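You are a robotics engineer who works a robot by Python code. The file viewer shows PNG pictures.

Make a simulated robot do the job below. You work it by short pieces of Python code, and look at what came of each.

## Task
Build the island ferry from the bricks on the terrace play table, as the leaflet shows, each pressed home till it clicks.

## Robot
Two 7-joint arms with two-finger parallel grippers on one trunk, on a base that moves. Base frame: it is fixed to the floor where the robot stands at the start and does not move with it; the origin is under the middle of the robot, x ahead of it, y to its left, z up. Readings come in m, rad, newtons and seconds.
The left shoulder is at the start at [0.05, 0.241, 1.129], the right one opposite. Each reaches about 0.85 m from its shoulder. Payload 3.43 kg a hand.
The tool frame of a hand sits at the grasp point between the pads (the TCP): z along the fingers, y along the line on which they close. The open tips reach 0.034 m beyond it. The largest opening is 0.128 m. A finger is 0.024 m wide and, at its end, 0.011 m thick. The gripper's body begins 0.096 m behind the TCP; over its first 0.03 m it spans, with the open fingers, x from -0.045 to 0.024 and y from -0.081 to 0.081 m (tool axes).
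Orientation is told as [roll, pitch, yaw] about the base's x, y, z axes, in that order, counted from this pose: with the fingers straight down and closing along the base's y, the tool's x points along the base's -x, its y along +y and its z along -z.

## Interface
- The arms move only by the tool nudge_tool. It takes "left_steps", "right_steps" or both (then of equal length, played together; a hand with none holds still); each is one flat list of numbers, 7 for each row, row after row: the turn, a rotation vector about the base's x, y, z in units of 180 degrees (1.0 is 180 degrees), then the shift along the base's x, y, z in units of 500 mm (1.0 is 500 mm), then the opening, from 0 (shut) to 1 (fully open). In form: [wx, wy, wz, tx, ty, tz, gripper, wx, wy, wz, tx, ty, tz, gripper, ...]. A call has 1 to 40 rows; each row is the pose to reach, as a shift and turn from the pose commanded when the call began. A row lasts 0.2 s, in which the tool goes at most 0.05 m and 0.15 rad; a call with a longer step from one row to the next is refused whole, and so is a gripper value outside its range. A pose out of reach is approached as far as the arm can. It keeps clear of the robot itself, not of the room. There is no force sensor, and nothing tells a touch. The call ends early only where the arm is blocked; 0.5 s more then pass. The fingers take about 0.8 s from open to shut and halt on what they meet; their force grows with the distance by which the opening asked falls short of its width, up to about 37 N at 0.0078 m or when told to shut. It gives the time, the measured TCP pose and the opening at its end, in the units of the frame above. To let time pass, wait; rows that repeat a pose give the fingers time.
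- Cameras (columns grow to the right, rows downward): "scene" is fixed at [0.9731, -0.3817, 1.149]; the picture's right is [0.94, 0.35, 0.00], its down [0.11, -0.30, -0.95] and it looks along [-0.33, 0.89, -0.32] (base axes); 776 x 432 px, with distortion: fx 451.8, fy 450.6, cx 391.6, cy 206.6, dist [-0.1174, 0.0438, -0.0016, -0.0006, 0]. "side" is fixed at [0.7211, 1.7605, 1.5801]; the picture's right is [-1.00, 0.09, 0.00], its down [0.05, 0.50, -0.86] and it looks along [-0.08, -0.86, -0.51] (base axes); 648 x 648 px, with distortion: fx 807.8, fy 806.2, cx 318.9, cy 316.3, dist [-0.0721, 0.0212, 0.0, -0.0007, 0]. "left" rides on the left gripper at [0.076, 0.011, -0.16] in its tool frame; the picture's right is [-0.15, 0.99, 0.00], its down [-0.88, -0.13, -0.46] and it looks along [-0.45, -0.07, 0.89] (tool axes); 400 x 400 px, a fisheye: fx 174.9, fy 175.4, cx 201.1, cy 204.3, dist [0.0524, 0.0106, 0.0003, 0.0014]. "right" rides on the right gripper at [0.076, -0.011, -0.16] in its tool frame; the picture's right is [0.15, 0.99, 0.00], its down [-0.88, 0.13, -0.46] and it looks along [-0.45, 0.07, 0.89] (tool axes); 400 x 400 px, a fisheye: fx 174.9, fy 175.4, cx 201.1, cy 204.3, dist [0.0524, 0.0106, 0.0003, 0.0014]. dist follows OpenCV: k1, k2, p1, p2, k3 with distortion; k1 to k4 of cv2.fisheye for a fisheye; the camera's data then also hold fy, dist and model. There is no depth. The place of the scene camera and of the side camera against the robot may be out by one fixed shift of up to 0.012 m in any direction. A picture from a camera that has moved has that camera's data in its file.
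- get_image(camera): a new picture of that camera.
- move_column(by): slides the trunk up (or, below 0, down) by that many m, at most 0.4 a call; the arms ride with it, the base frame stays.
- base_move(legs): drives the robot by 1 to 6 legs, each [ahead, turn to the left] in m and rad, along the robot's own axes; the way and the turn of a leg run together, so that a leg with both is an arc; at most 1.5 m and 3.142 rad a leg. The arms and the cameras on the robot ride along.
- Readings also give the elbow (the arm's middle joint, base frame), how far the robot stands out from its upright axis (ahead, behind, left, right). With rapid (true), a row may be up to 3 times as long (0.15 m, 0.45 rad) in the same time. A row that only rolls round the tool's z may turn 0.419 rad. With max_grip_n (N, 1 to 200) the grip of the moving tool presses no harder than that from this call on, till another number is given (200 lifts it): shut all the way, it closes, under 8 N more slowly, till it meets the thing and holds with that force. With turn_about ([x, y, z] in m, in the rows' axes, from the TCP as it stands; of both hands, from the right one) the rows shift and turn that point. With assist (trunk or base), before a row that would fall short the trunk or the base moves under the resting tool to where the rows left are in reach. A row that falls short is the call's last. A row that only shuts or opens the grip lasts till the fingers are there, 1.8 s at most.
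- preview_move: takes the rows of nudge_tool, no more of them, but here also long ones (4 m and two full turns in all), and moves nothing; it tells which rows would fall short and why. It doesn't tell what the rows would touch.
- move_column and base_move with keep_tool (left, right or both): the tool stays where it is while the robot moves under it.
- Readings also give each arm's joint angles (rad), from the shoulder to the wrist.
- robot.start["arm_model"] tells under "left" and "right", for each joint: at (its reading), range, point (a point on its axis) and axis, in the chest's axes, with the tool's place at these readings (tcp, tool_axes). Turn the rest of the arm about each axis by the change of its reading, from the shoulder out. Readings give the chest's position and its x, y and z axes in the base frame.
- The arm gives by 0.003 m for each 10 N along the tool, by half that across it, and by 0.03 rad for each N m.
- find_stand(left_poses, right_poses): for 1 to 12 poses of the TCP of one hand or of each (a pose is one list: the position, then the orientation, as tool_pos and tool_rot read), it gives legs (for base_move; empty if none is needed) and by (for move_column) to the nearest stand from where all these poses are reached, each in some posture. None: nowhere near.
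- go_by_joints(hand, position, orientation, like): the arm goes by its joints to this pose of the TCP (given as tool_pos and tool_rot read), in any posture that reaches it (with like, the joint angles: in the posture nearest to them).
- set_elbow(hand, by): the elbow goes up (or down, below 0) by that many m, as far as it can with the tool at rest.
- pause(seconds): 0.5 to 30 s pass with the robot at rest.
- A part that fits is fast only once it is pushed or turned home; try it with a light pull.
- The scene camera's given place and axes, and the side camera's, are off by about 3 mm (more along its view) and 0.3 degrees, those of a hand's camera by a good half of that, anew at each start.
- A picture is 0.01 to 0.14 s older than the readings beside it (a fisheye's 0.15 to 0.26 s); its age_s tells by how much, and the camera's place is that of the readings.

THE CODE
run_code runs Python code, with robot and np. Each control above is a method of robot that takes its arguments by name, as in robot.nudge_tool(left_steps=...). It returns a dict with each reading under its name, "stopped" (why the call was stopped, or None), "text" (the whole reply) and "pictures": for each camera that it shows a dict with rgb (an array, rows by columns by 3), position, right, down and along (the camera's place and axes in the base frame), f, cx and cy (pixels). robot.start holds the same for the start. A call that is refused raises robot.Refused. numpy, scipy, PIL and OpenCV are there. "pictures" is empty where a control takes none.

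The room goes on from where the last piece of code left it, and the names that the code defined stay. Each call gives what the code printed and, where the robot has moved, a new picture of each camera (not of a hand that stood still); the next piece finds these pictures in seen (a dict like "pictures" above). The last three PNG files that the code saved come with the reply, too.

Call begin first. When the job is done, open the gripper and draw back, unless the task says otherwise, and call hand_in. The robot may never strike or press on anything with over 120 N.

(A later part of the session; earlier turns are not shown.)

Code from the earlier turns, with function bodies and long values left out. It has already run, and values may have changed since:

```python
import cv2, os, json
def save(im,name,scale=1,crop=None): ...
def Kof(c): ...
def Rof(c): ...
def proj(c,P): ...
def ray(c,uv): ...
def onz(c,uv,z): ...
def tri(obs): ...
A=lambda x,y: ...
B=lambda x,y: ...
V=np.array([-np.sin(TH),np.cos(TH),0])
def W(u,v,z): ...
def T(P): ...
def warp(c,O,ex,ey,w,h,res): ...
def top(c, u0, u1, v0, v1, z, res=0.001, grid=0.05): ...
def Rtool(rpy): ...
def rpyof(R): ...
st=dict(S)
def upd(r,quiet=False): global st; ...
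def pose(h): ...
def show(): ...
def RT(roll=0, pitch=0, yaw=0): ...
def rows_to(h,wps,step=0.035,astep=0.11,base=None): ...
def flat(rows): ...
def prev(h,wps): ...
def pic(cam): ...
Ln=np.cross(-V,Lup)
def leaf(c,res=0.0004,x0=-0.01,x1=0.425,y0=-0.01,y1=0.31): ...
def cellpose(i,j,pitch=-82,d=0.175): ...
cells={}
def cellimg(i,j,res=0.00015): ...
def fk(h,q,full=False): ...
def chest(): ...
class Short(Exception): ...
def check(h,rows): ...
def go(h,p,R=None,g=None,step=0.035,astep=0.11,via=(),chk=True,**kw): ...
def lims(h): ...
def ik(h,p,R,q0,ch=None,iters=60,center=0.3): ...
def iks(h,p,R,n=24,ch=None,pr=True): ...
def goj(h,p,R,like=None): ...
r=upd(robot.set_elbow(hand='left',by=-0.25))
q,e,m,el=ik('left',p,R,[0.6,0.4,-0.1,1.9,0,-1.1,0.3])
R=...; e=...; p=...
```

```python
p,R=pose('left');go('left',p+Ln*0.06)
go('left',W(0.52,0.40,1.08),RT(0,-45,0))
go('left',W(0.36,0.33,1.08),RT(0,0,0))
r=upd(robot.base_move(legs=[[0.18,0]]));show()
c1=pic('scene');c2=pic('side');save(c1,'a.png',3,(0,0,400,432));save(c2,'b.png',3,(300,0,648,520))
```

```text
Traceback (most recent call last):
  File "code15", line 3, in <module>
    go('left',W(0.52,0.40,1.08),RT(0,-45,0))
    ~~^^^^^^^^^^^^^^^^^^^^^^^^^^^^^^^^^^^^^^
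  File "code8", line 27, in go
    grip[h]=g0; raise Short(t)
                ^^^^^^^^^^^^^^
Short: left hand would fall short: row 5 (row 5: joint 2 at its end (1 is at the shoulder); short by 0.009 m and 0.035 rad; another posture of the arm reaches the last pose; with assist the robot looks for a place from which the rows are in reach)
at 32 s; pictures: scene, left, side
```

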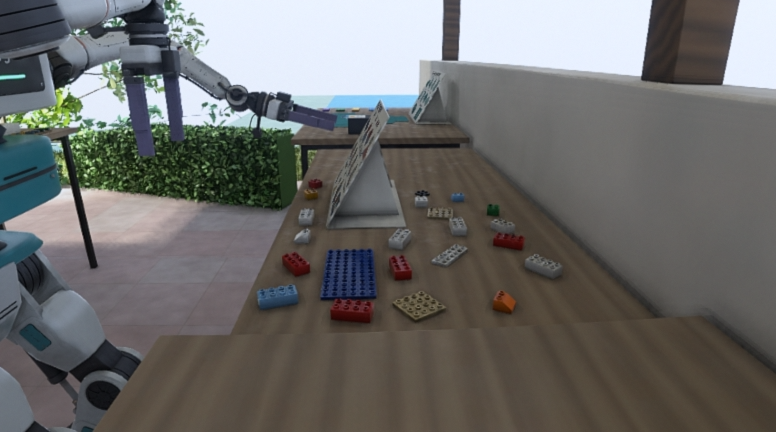

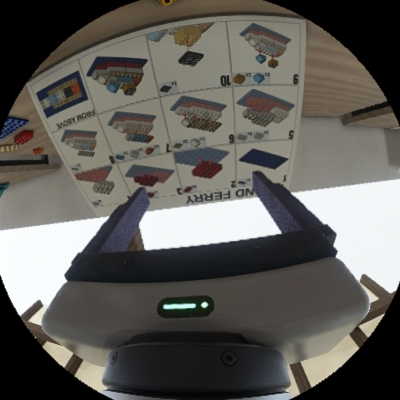

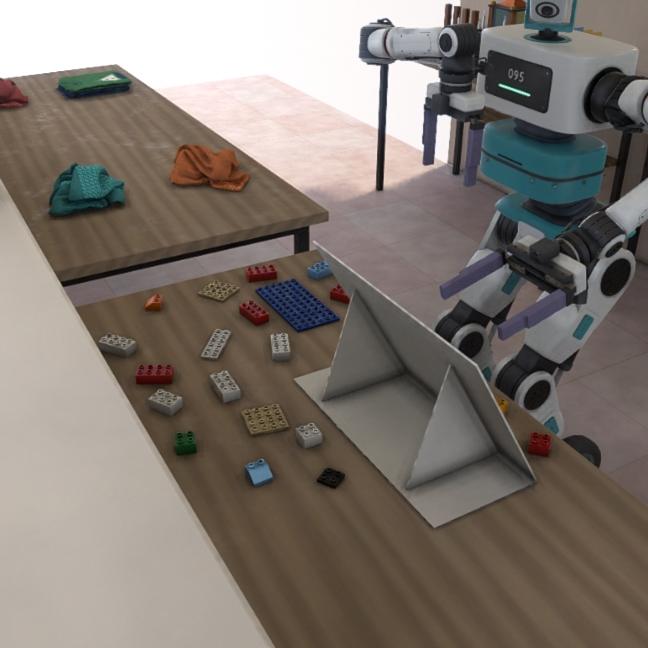

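```python
go('left',W(0.52,0.52,1.05),RT(0,-40,0))
go('left',W(0.38,0.48,1.05),RT(0,0,0));show()
o=iks('left',W(0.40,0.28,1.05),RT(0,0,0))
o=iks('right',W(0.40,-0.28,1.05),RT(0,0,0))
```

```text
left uvz [0.3768 0.4795 1.0484] rpy deg (yaw rel table) [-0.23  0.11 -0.12] gap 0.1278 q [-0.119, 2.564, -0.302, 1.693, -0.545, 1.19, 2.944] elbow [0.1016 0.4151 1.3827]
right uvz [0.3672 0.0664 1.0158] rpy deg (yaw rel table) [-0.06  0.   -0.24] gap 0.1279 q [1.752, 0.016, -1.368, 1.574, -1.386, 1.772, -1.546] elbow [ 0.3536 -0.2276  1.1888]
base [-0.0005 -0.0008] -0.18 chest [0.0002 0.0007 1.1281] out [0.421, 0.28, 0.562, 0.294] [-0.3, 0.101] t 35.8
   [-0.54  2.25  0.79  1.91  2.15 -1.49  0.75] 0.31 [0.17 0.47 1.3 ]
   [ 2.11  1.03 -1.71  1.91 -1.2   1.78 -2.24] 0.23 [0.2  0.5  1.22]
   [ 2.1   1.03 -1.7   1.91  1.94 -1.78  0.9 ] 0.22 [0.2  0.5  1.22]
   [-0.55  2.26  0.79  1.9   2.15 -1.49  0.75] 0.31 [ 0.17 -0.47  1.3 ]
   [-0.55  2.26  0.79  1.9  -0.99  1.49 -2.39] 0.31 [ 0.17 -0.47  1.3 ]
   [ 2.11  1.03 -1.71  1.9  -1.2   1.78 -2.25] 0.23 [ 0.2  -0.5   1.22]
   [ 2.1   1.03 -1.7   1.9   1.94 -1.78  0.9 ] 0.22 [ 0.2  -0.5   1.22]
at 36 s; pictures: scene, left, side
```

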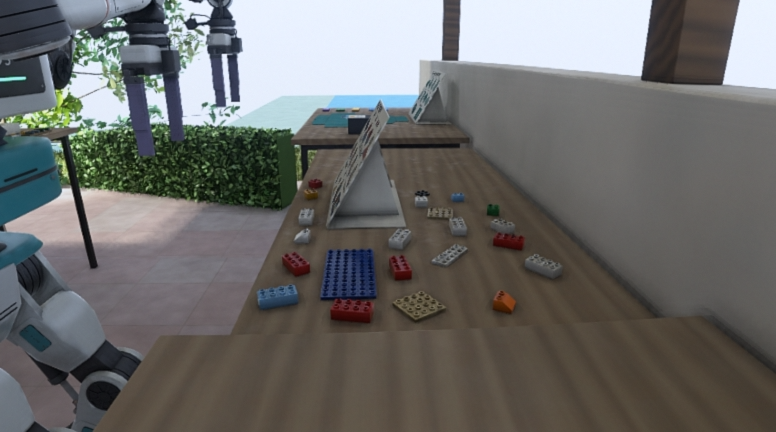

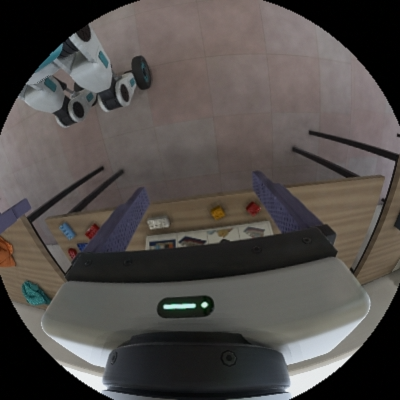

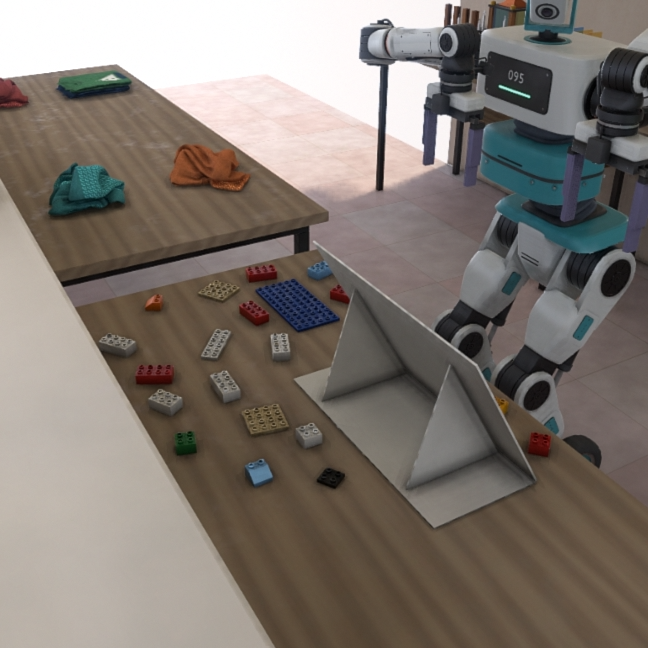

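```python
go('right',W(0.42,-0.15,1.03),RT(0,0,0))
goj('left',W(0.42,0.24,1.02),RT(0,0,0),[2.1,0.9,-1.7,1.9,1.94,-1.78,0.9]);show()
try: goj('right',W(0.42,-0.24,1.03),RT(0,0,0),[2.1,0.9,-1.7,1.9,1.94,-1.78,0.9])
except robot.Refused as e: print(e)
show()
```

```text
left uvz [0.4205 0.2398 1.0195] rpy deg (yaw rel table) [-0.06  0.11 -0.06] gap 0.1278 q [1.963, 0.922, -1.658, 1.888, 1.868, -1.712, 0.981] elbow [0.2387 0.4755 1.2089]
right uvz [ 0.4197 -0.1482  1.0274] rpy deg (yaw rel table) [ 0.    0.06 -0.29] gap 0.1279 q [1.806, 0.658, -1.435, 1.833, -1.314, 1.789, -1.925] elbow [ 0.3021 -0.4155  1.1927]
base [-0.0005 -0.0009] -0.29 chest [-0.0007  0.001   1.1318] out [0.467, 0.28, 0.539, 0.477] [-0.3, 0.101] t 43.0
left uvz [0.4204 0.2396 1.0199] rpy deg (yaw rel table) [-0.06  0.   -0.06] gap 0.1278 q [1.965, 0.92, -1.656, 1.885, 1.871, -1.716, 0.981] elbow [0.242  0.4763 1.2059]
right uvz [ 0.4196 -0.2415  1.0292] rpy deg (yaw rel table) [ 0.17 -0.23  0.05] gap 0.1279 q [2.002, 0.911, -1.67, 1.874, 1.895, -1.717, 0.969] elbow [ 0.2361 -0.4753  1.216 ]
base [-0.0005 -0.0009] -0.29 chest [ 0.0004 -0.0002  1.1291] out [0.467, 0.28, 0.539, 0.538] [-0.3, 0.101] t 47.9
at 48 s; pictures: scene, right, left, side
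```

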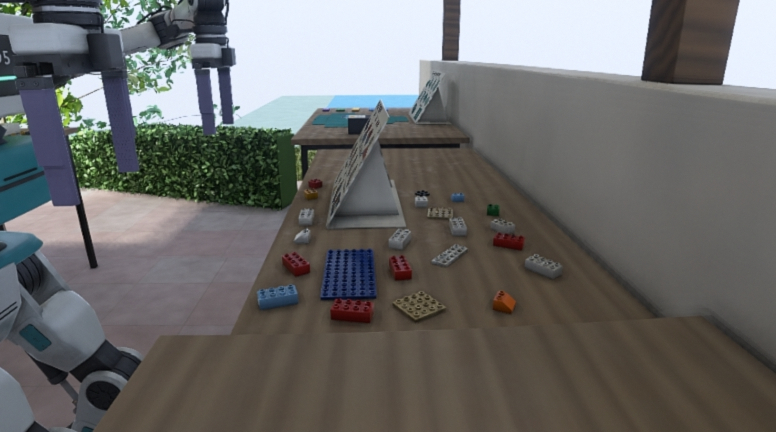

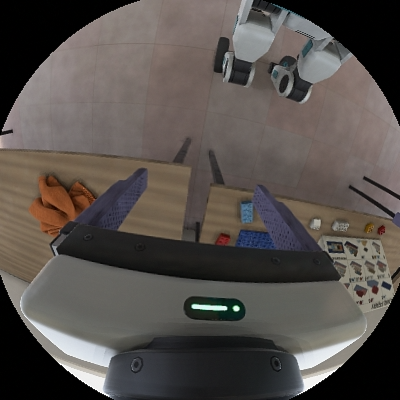

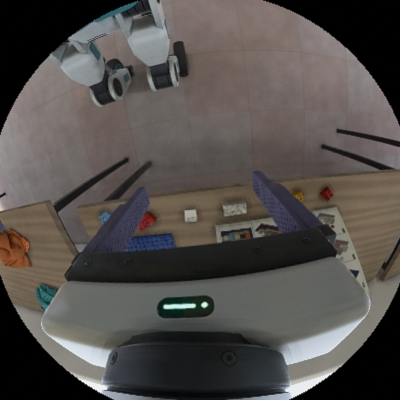

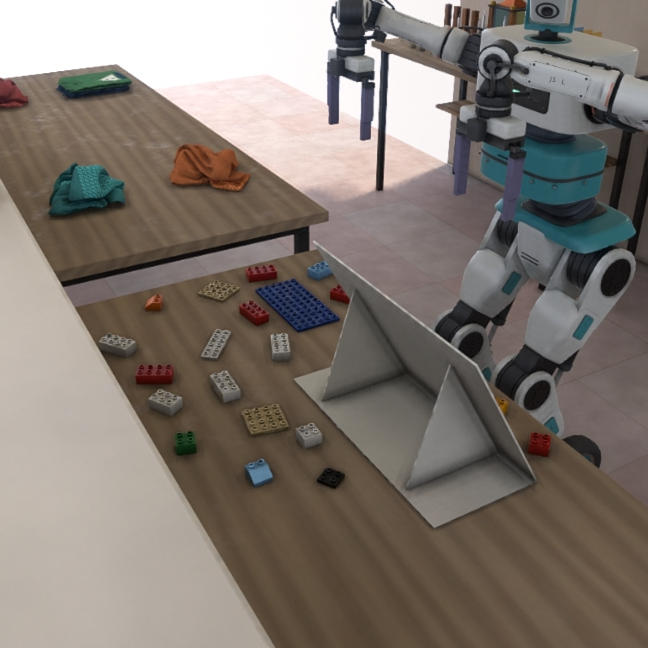

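```python
r=upd(robot.move_column(by=0.09));show()
r=upd(robot.base_move(legs=[[0,np.pi/4],[0.283,0],[0,-np.pi/4]]));show()
c1=pic('scene');c2=pic('side');save(c1,'a.png',3,(0,0,400,432));save(c2,'b.png',3,(300,0,648,520))
```

```text
left uvz [0.4215 0.2401 1.1101] rpy deg (yaw rel table) [-0.06  0.11 -0.06] gap 0.1278 q [1.979, 0.918, -1.665, 1.881, 1.88, -1.716, 0.977] elbow [0.2391 0.4747 1.2961]
right uvz [ 0.42   -0.2396  1.1194] rpy deg (yaw rel table) [ 0.11 -0.17  0.22] gap 0.1279 q [1.995, 0.909, -1.656, 1.869, 1.894, -1.728, 0.97] elbow [ 0.2366 -0.4749  1.3008]
base [-0.0005 -0.0008] -0.29 chest [ 0.0003 -0.0008  1.2174] out [0.468, 0.28, 0.539, 0.537] [-0.39, 0.011] t 49.6
left uvz [0.6111 0.4436 1.1096] rpy deg (yaw rel table) [0.06 0.   1.02] gap 0.1278 q [1.977, 0.916, -1.662, 1.881, 1.878, -1.716, 0.977] elbow [0.4255 0.6772 1.2973]
right uvz [ 0.6194 -0.036   1.1198] rpy deg (yaw rel table) [ 0.11 -0.11  0.74] gap 0.1279 q [1.993, 0.906, -1.655, 1.866, 1.894, -1.73, 0.979] elbow [ 0.4404 -0.2737  1.3032]
base [0.194 0.198] 0.97 chest [0.1939 0.1965 1.2174] out [0.468, 0.28, 0.539, 0.536] [-0.389, 0.012] t 55.8
at 56 s; pictures: scene, right, left, side, a.png, b.png
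```

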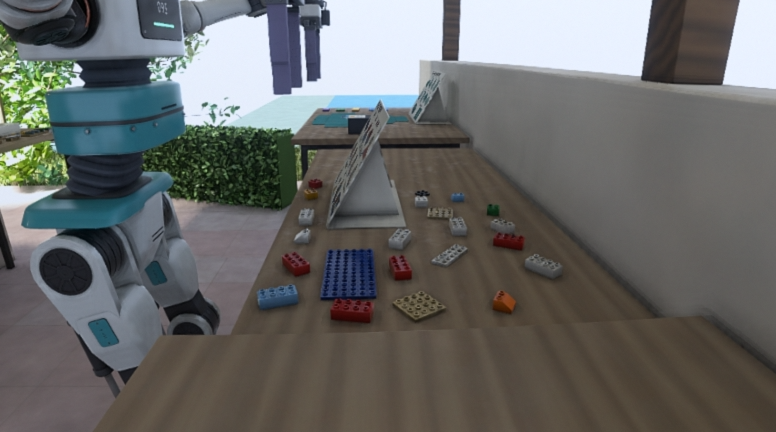

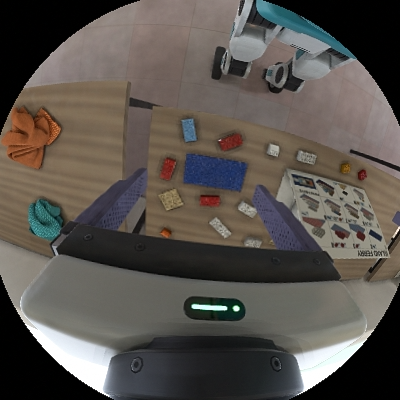

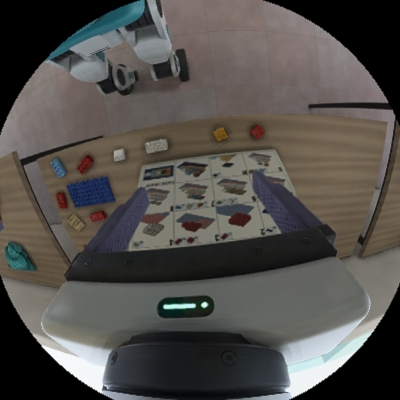

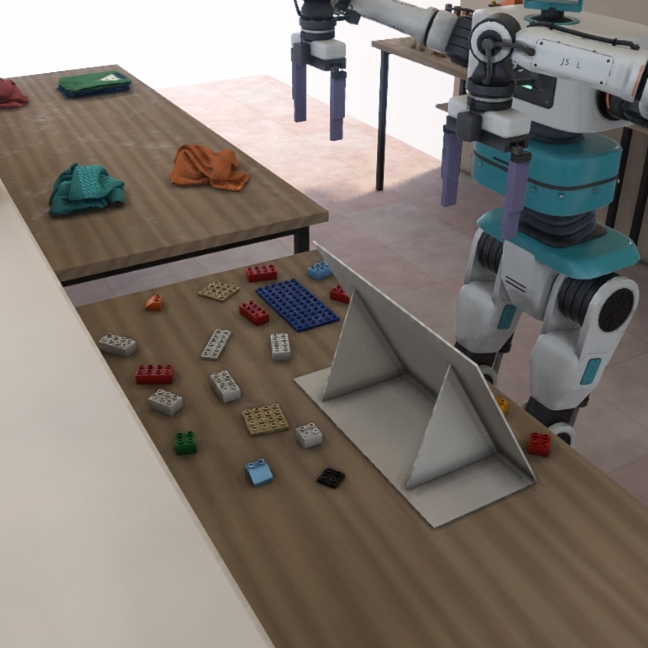

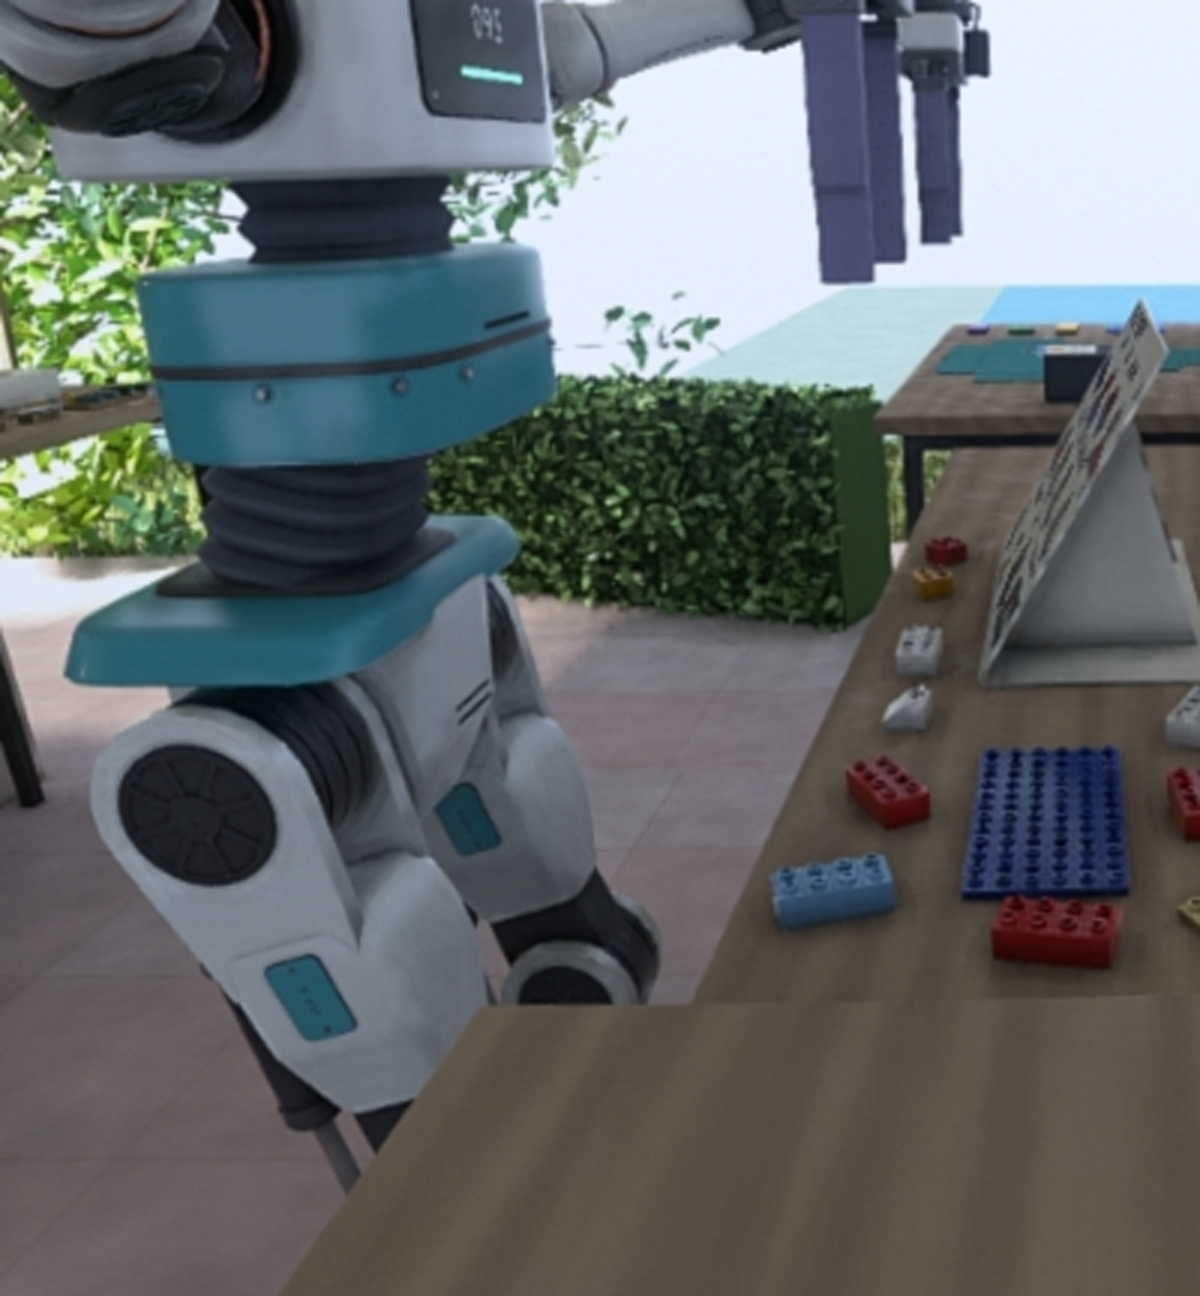

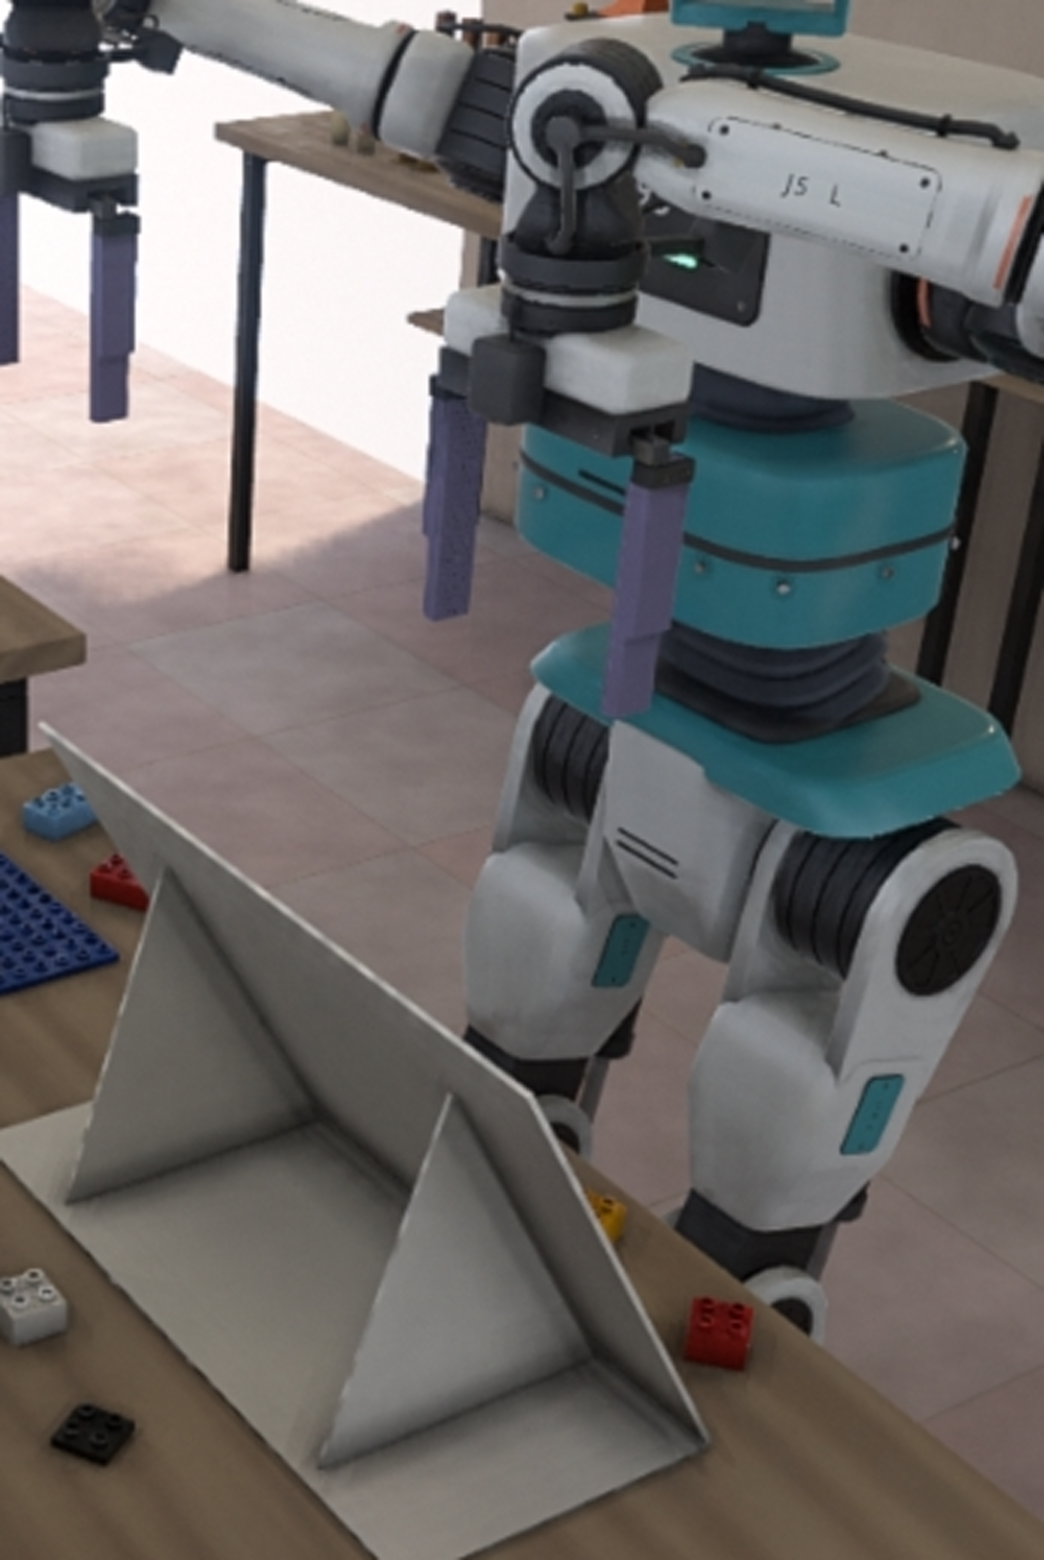

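```python
def onv(c,uv,v):
    r=ray(c,uv); t=(v-c['position']@V)/(r@V); return T(c['position']+r*t[:,None])
for n,uv,v in [('hip',(490/3,640/3),0.26),('thighL',(540/3,715/3),0.36),('thighL2',(590/3,830/3),0.33),('thighR',(440/3,865/3),0.10),('thighR2',(485/3,990/3),0.09),('knee',(660/3,950/3),0.33),('waist',(552/3,380/3),0.28),('skirt',(520/3,545/3),0.36)]:
    print(n,onv(c1,uv,v)-[0.194,0,0])
go('right',W(0.70,0.02,0.86),RT(0,0,0));show()
c=pic('right');save(c,'a.png',3)
```

```text
hip [[0.0641 0.26   0.7975]]
thighL [[0.0503 0.36   0.6916]]
thighL2 [[0.0902 0.33   0.5928]]
thighR [[0.0736 0.1    0.6855]]
thighR2 [[0.0918 0.09   0.5876]]
knee [[0.1355 0.33   0.468 ]]
waist [[0.1349 0.28   0.9974]]
skirt [[0.057  0.36   0.8472]]
left uvz [0.6112 0.4431 1.1097] rpy deg (yaw rel table) [-0.    0.11  0.91] gap 0.1278 q [1.986, 0.913, -1.656, 1.873, 1.887, -1.728, 0.977] elbow [0.4285 0.6745 1.2937]
right uvz [0.6993 0.0189 0.8615] rpy deg (yaw rel table) [-0.29 -0.23  0.17] gap 0.1279 q [1.52, 0.597, -1.862, 1.518, 1.539, -1.25, 0.944] elbow [ 0.5188 -0.2008  1.1911]
base [0.194  0.1979] 0.97 chest [0.1943 0.197  1.2123] out [0.55, 0.28, 0.538, 0.47] [-0.389, 0.012] t 57.8
at 58 s; pictures: scene, right, side, a.png
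```

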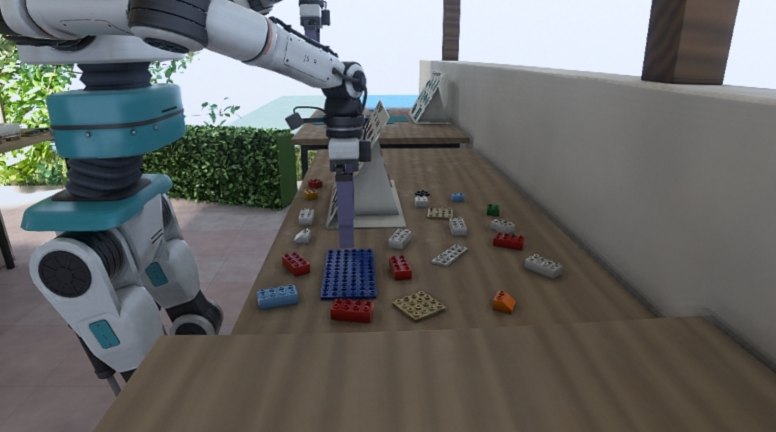

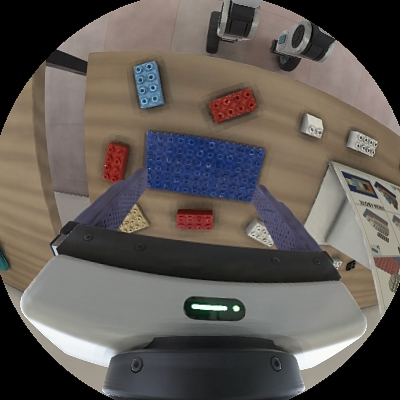

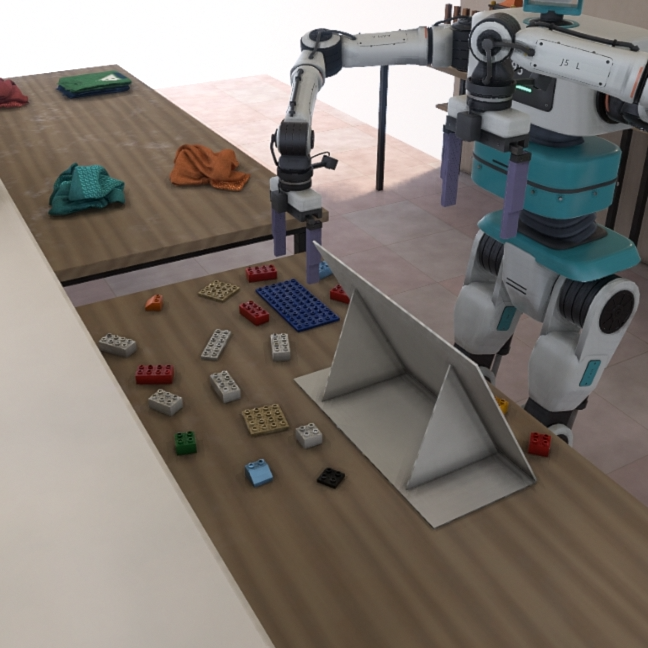

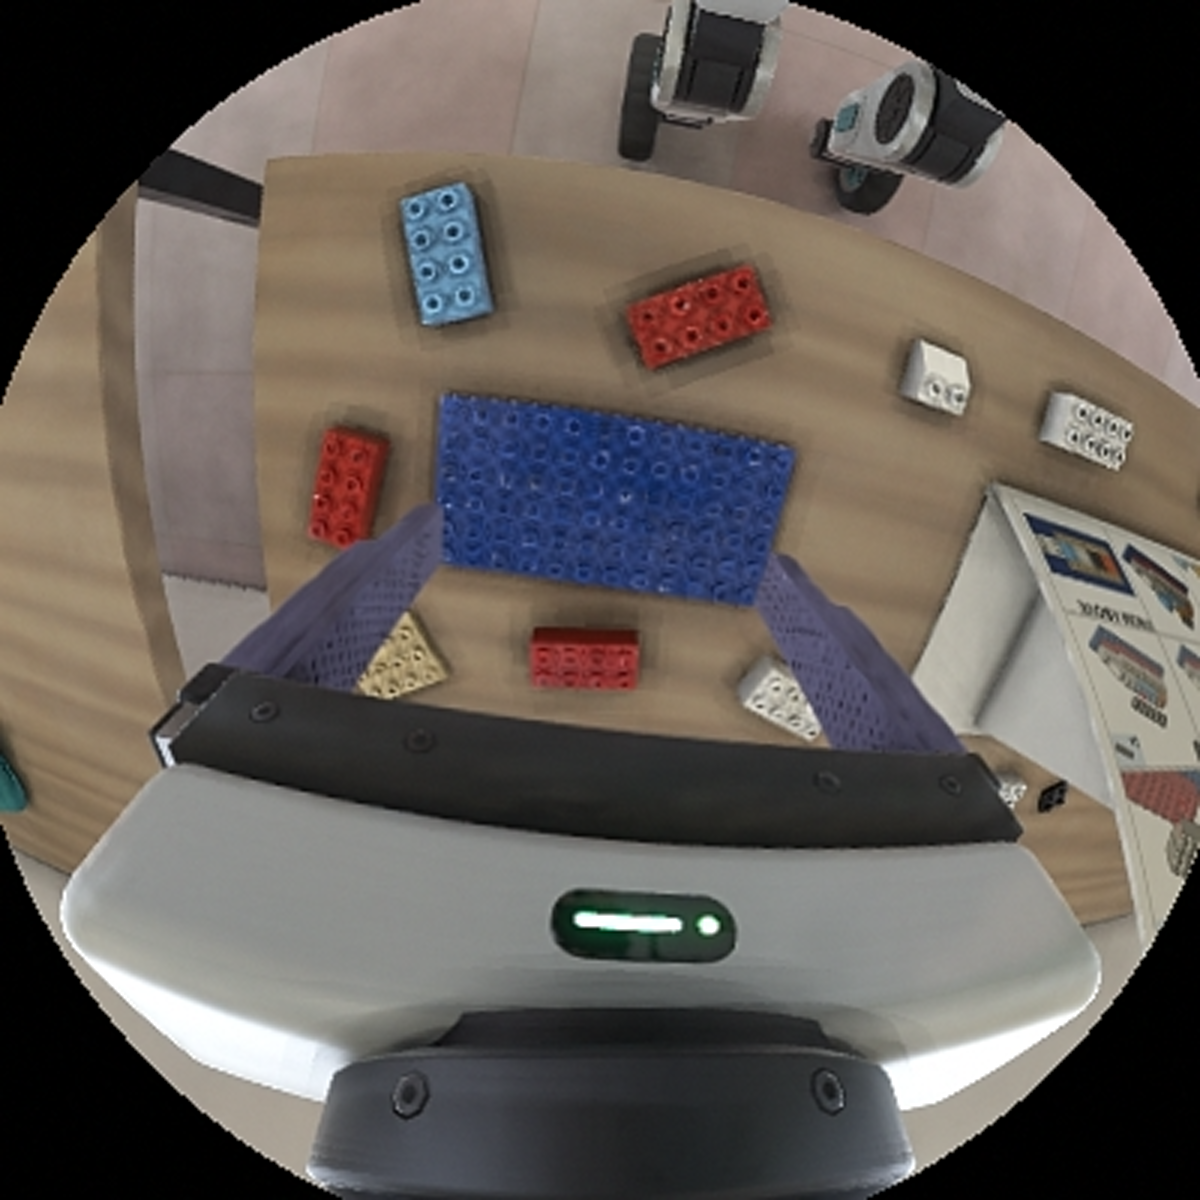

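```python
import shutil,importlib
print(shutil.which('gcc'),shutil.which('cc'),[m for m in ('numba','torch','jax','skimage','matplotlib') if importlib.util.find_spec(m)],os.cpu_count())
def snap(h):
    c=dict(pic(h)); p,R=pose(h); c['tp']=p;c['tR']=R;c['gap']=st[h+'_finger_gap'];c['h']=h;c['q']=st[h+'_joint angles'];c['chest']=chest()
    return c
calR=[]
for (u,v,z,ro,pi,ya) in [(0.70,0.02,0.83,0,0,0),(0.72,-0.05,0.83,0,0,0),(0.72,0.08,0.83,0,0,0),(0.70,0.02,0.83,0,0,45),(0.70,0.02,0.83,0,0,90),(0.70,0.02,0.83,0,0,-45),(0.70,0.0,0.83,0,0,-90),(0.70,0.0,0.84,0,20,-60),(0.74,0.0,0.84,0,-25,0),(0.70,0.0,0.85,25,0,0),(0.70,0.02,0.85,-25,0,0),(0.70,0.02,0.92,0,0,0)]:
    try:
        go('right',W(u,v,z),RT(ro,pi,ya)); c=snap('right');calR.append(c)
        cp,cR=c['chest'];P,Rt=fk('right',c['q'])
        print((c['tR'].T@(c['position']-c['tp'])*1000).round(1),(c['tR'].T@c['along']).round(4),(c['tR'].T@c['right']).round(4),'cmd err',(T(c['tp']-W(u,v,z))*1000).round(1),'fk',(T(cp+cR@P-c['tp'])*1000).round(1))
    except Short as e: print(e)
save(np.vstack([np.hstack([c['rgb'] for c in calR[k:k+4]]) for k in range(0,len(calR)//4*4,4)]),'a.png')
```

```text
None None [] 2
[  75.8  -11.1 -158.8] [-0.4508  0.0668  0.8901] [0.1475 0.9891 0.0005] cmd err [-1.   0.1  1.3] fk [ 0.3  0.3 -0.6]
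[  77.   -11.1 -159.2] [-0.4516  0.0645  0.8899] [0.1473 0.9891 0.0031] cmd err [ 0.2  0.6 -2.6] fk [ 0.2 -0.6  1.1]
[  75.6  -11.  -160. ] [-0.4504  0.0661  0.8903] [0.147  0.9891 0.0009] cmd err [ 0.5  1.1 -3.1] fk [ 0.2 -0.4  0.3]
[  75.7  -11.2 -159.1] [-0.4505  0.0676  0.8901] [ 0.1458  0.9892 -0.0013] cmd err [-0.1 -1.9  1.9] fk [0.4 0.5 0.9]
[  76.6   -9.7 -159.5] [-0.4505  0.0674  0.8901] [ 0.1477  0.9889 -0.0001] cmd err [1.2 0.9 1.5] fk [-1.2  0.2 -1.5]
[  77.   -10.7 -158.1] [-0.4525  0.0685  0.8891] [ 0.148   0.989  -0.0009] cmd err [-0.3 -1.5 -0.8] fk [ 0.4  0.3 -0.1]
[  75.9  -12.5 -157.4] [-0.4508  0.0679  0.8901] [ 0.1485  0.9889 -0.0003] cmd err [-0.2  1.2  1.6] fk [-0.7  0.6  0.4]
[  76.5  -11.9 -159.5] [-0.4492  0.0675  0.8909] [ 0.1479  0.989  -0.0002] cmd err [-0.2  0.3 -2.3] fk [-0.6  0.9  1. ]
[  75.8  -12.1 -158.1] [-0.4525  0.0662  0.8893] [ 0.1447  0.9895 -0.0002] cmd err [-0.9  0.6  1.4] fk [1.3 0.7 0.2]
[  75.8  -10.6 -159.3] [-0.4501  0.0678  0.8904] [ 0.1487  0.989  -0.0002] cmd err [-0.1 -0.6 -1.8] fk [1.1 1.4 1.4]
[  75.5  -10.5 -160.6] [-0.4509  0.0656  0.8901] [0.1459 0.9893 0.001 ] cmd err [ 0.4 -0.5  0.2] fk [ 1.4 -0.8  1.1]
[  76.5   -9.9 -159.1] [-0.451  0.068  0.89 ] [ 0.1481  0.989  -0.0005] cmd err [1.5 0.9 2.4] fk [ 0.3  0.1 -1.1]
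at 81 s; pictures: scene, right, side, a.png
```

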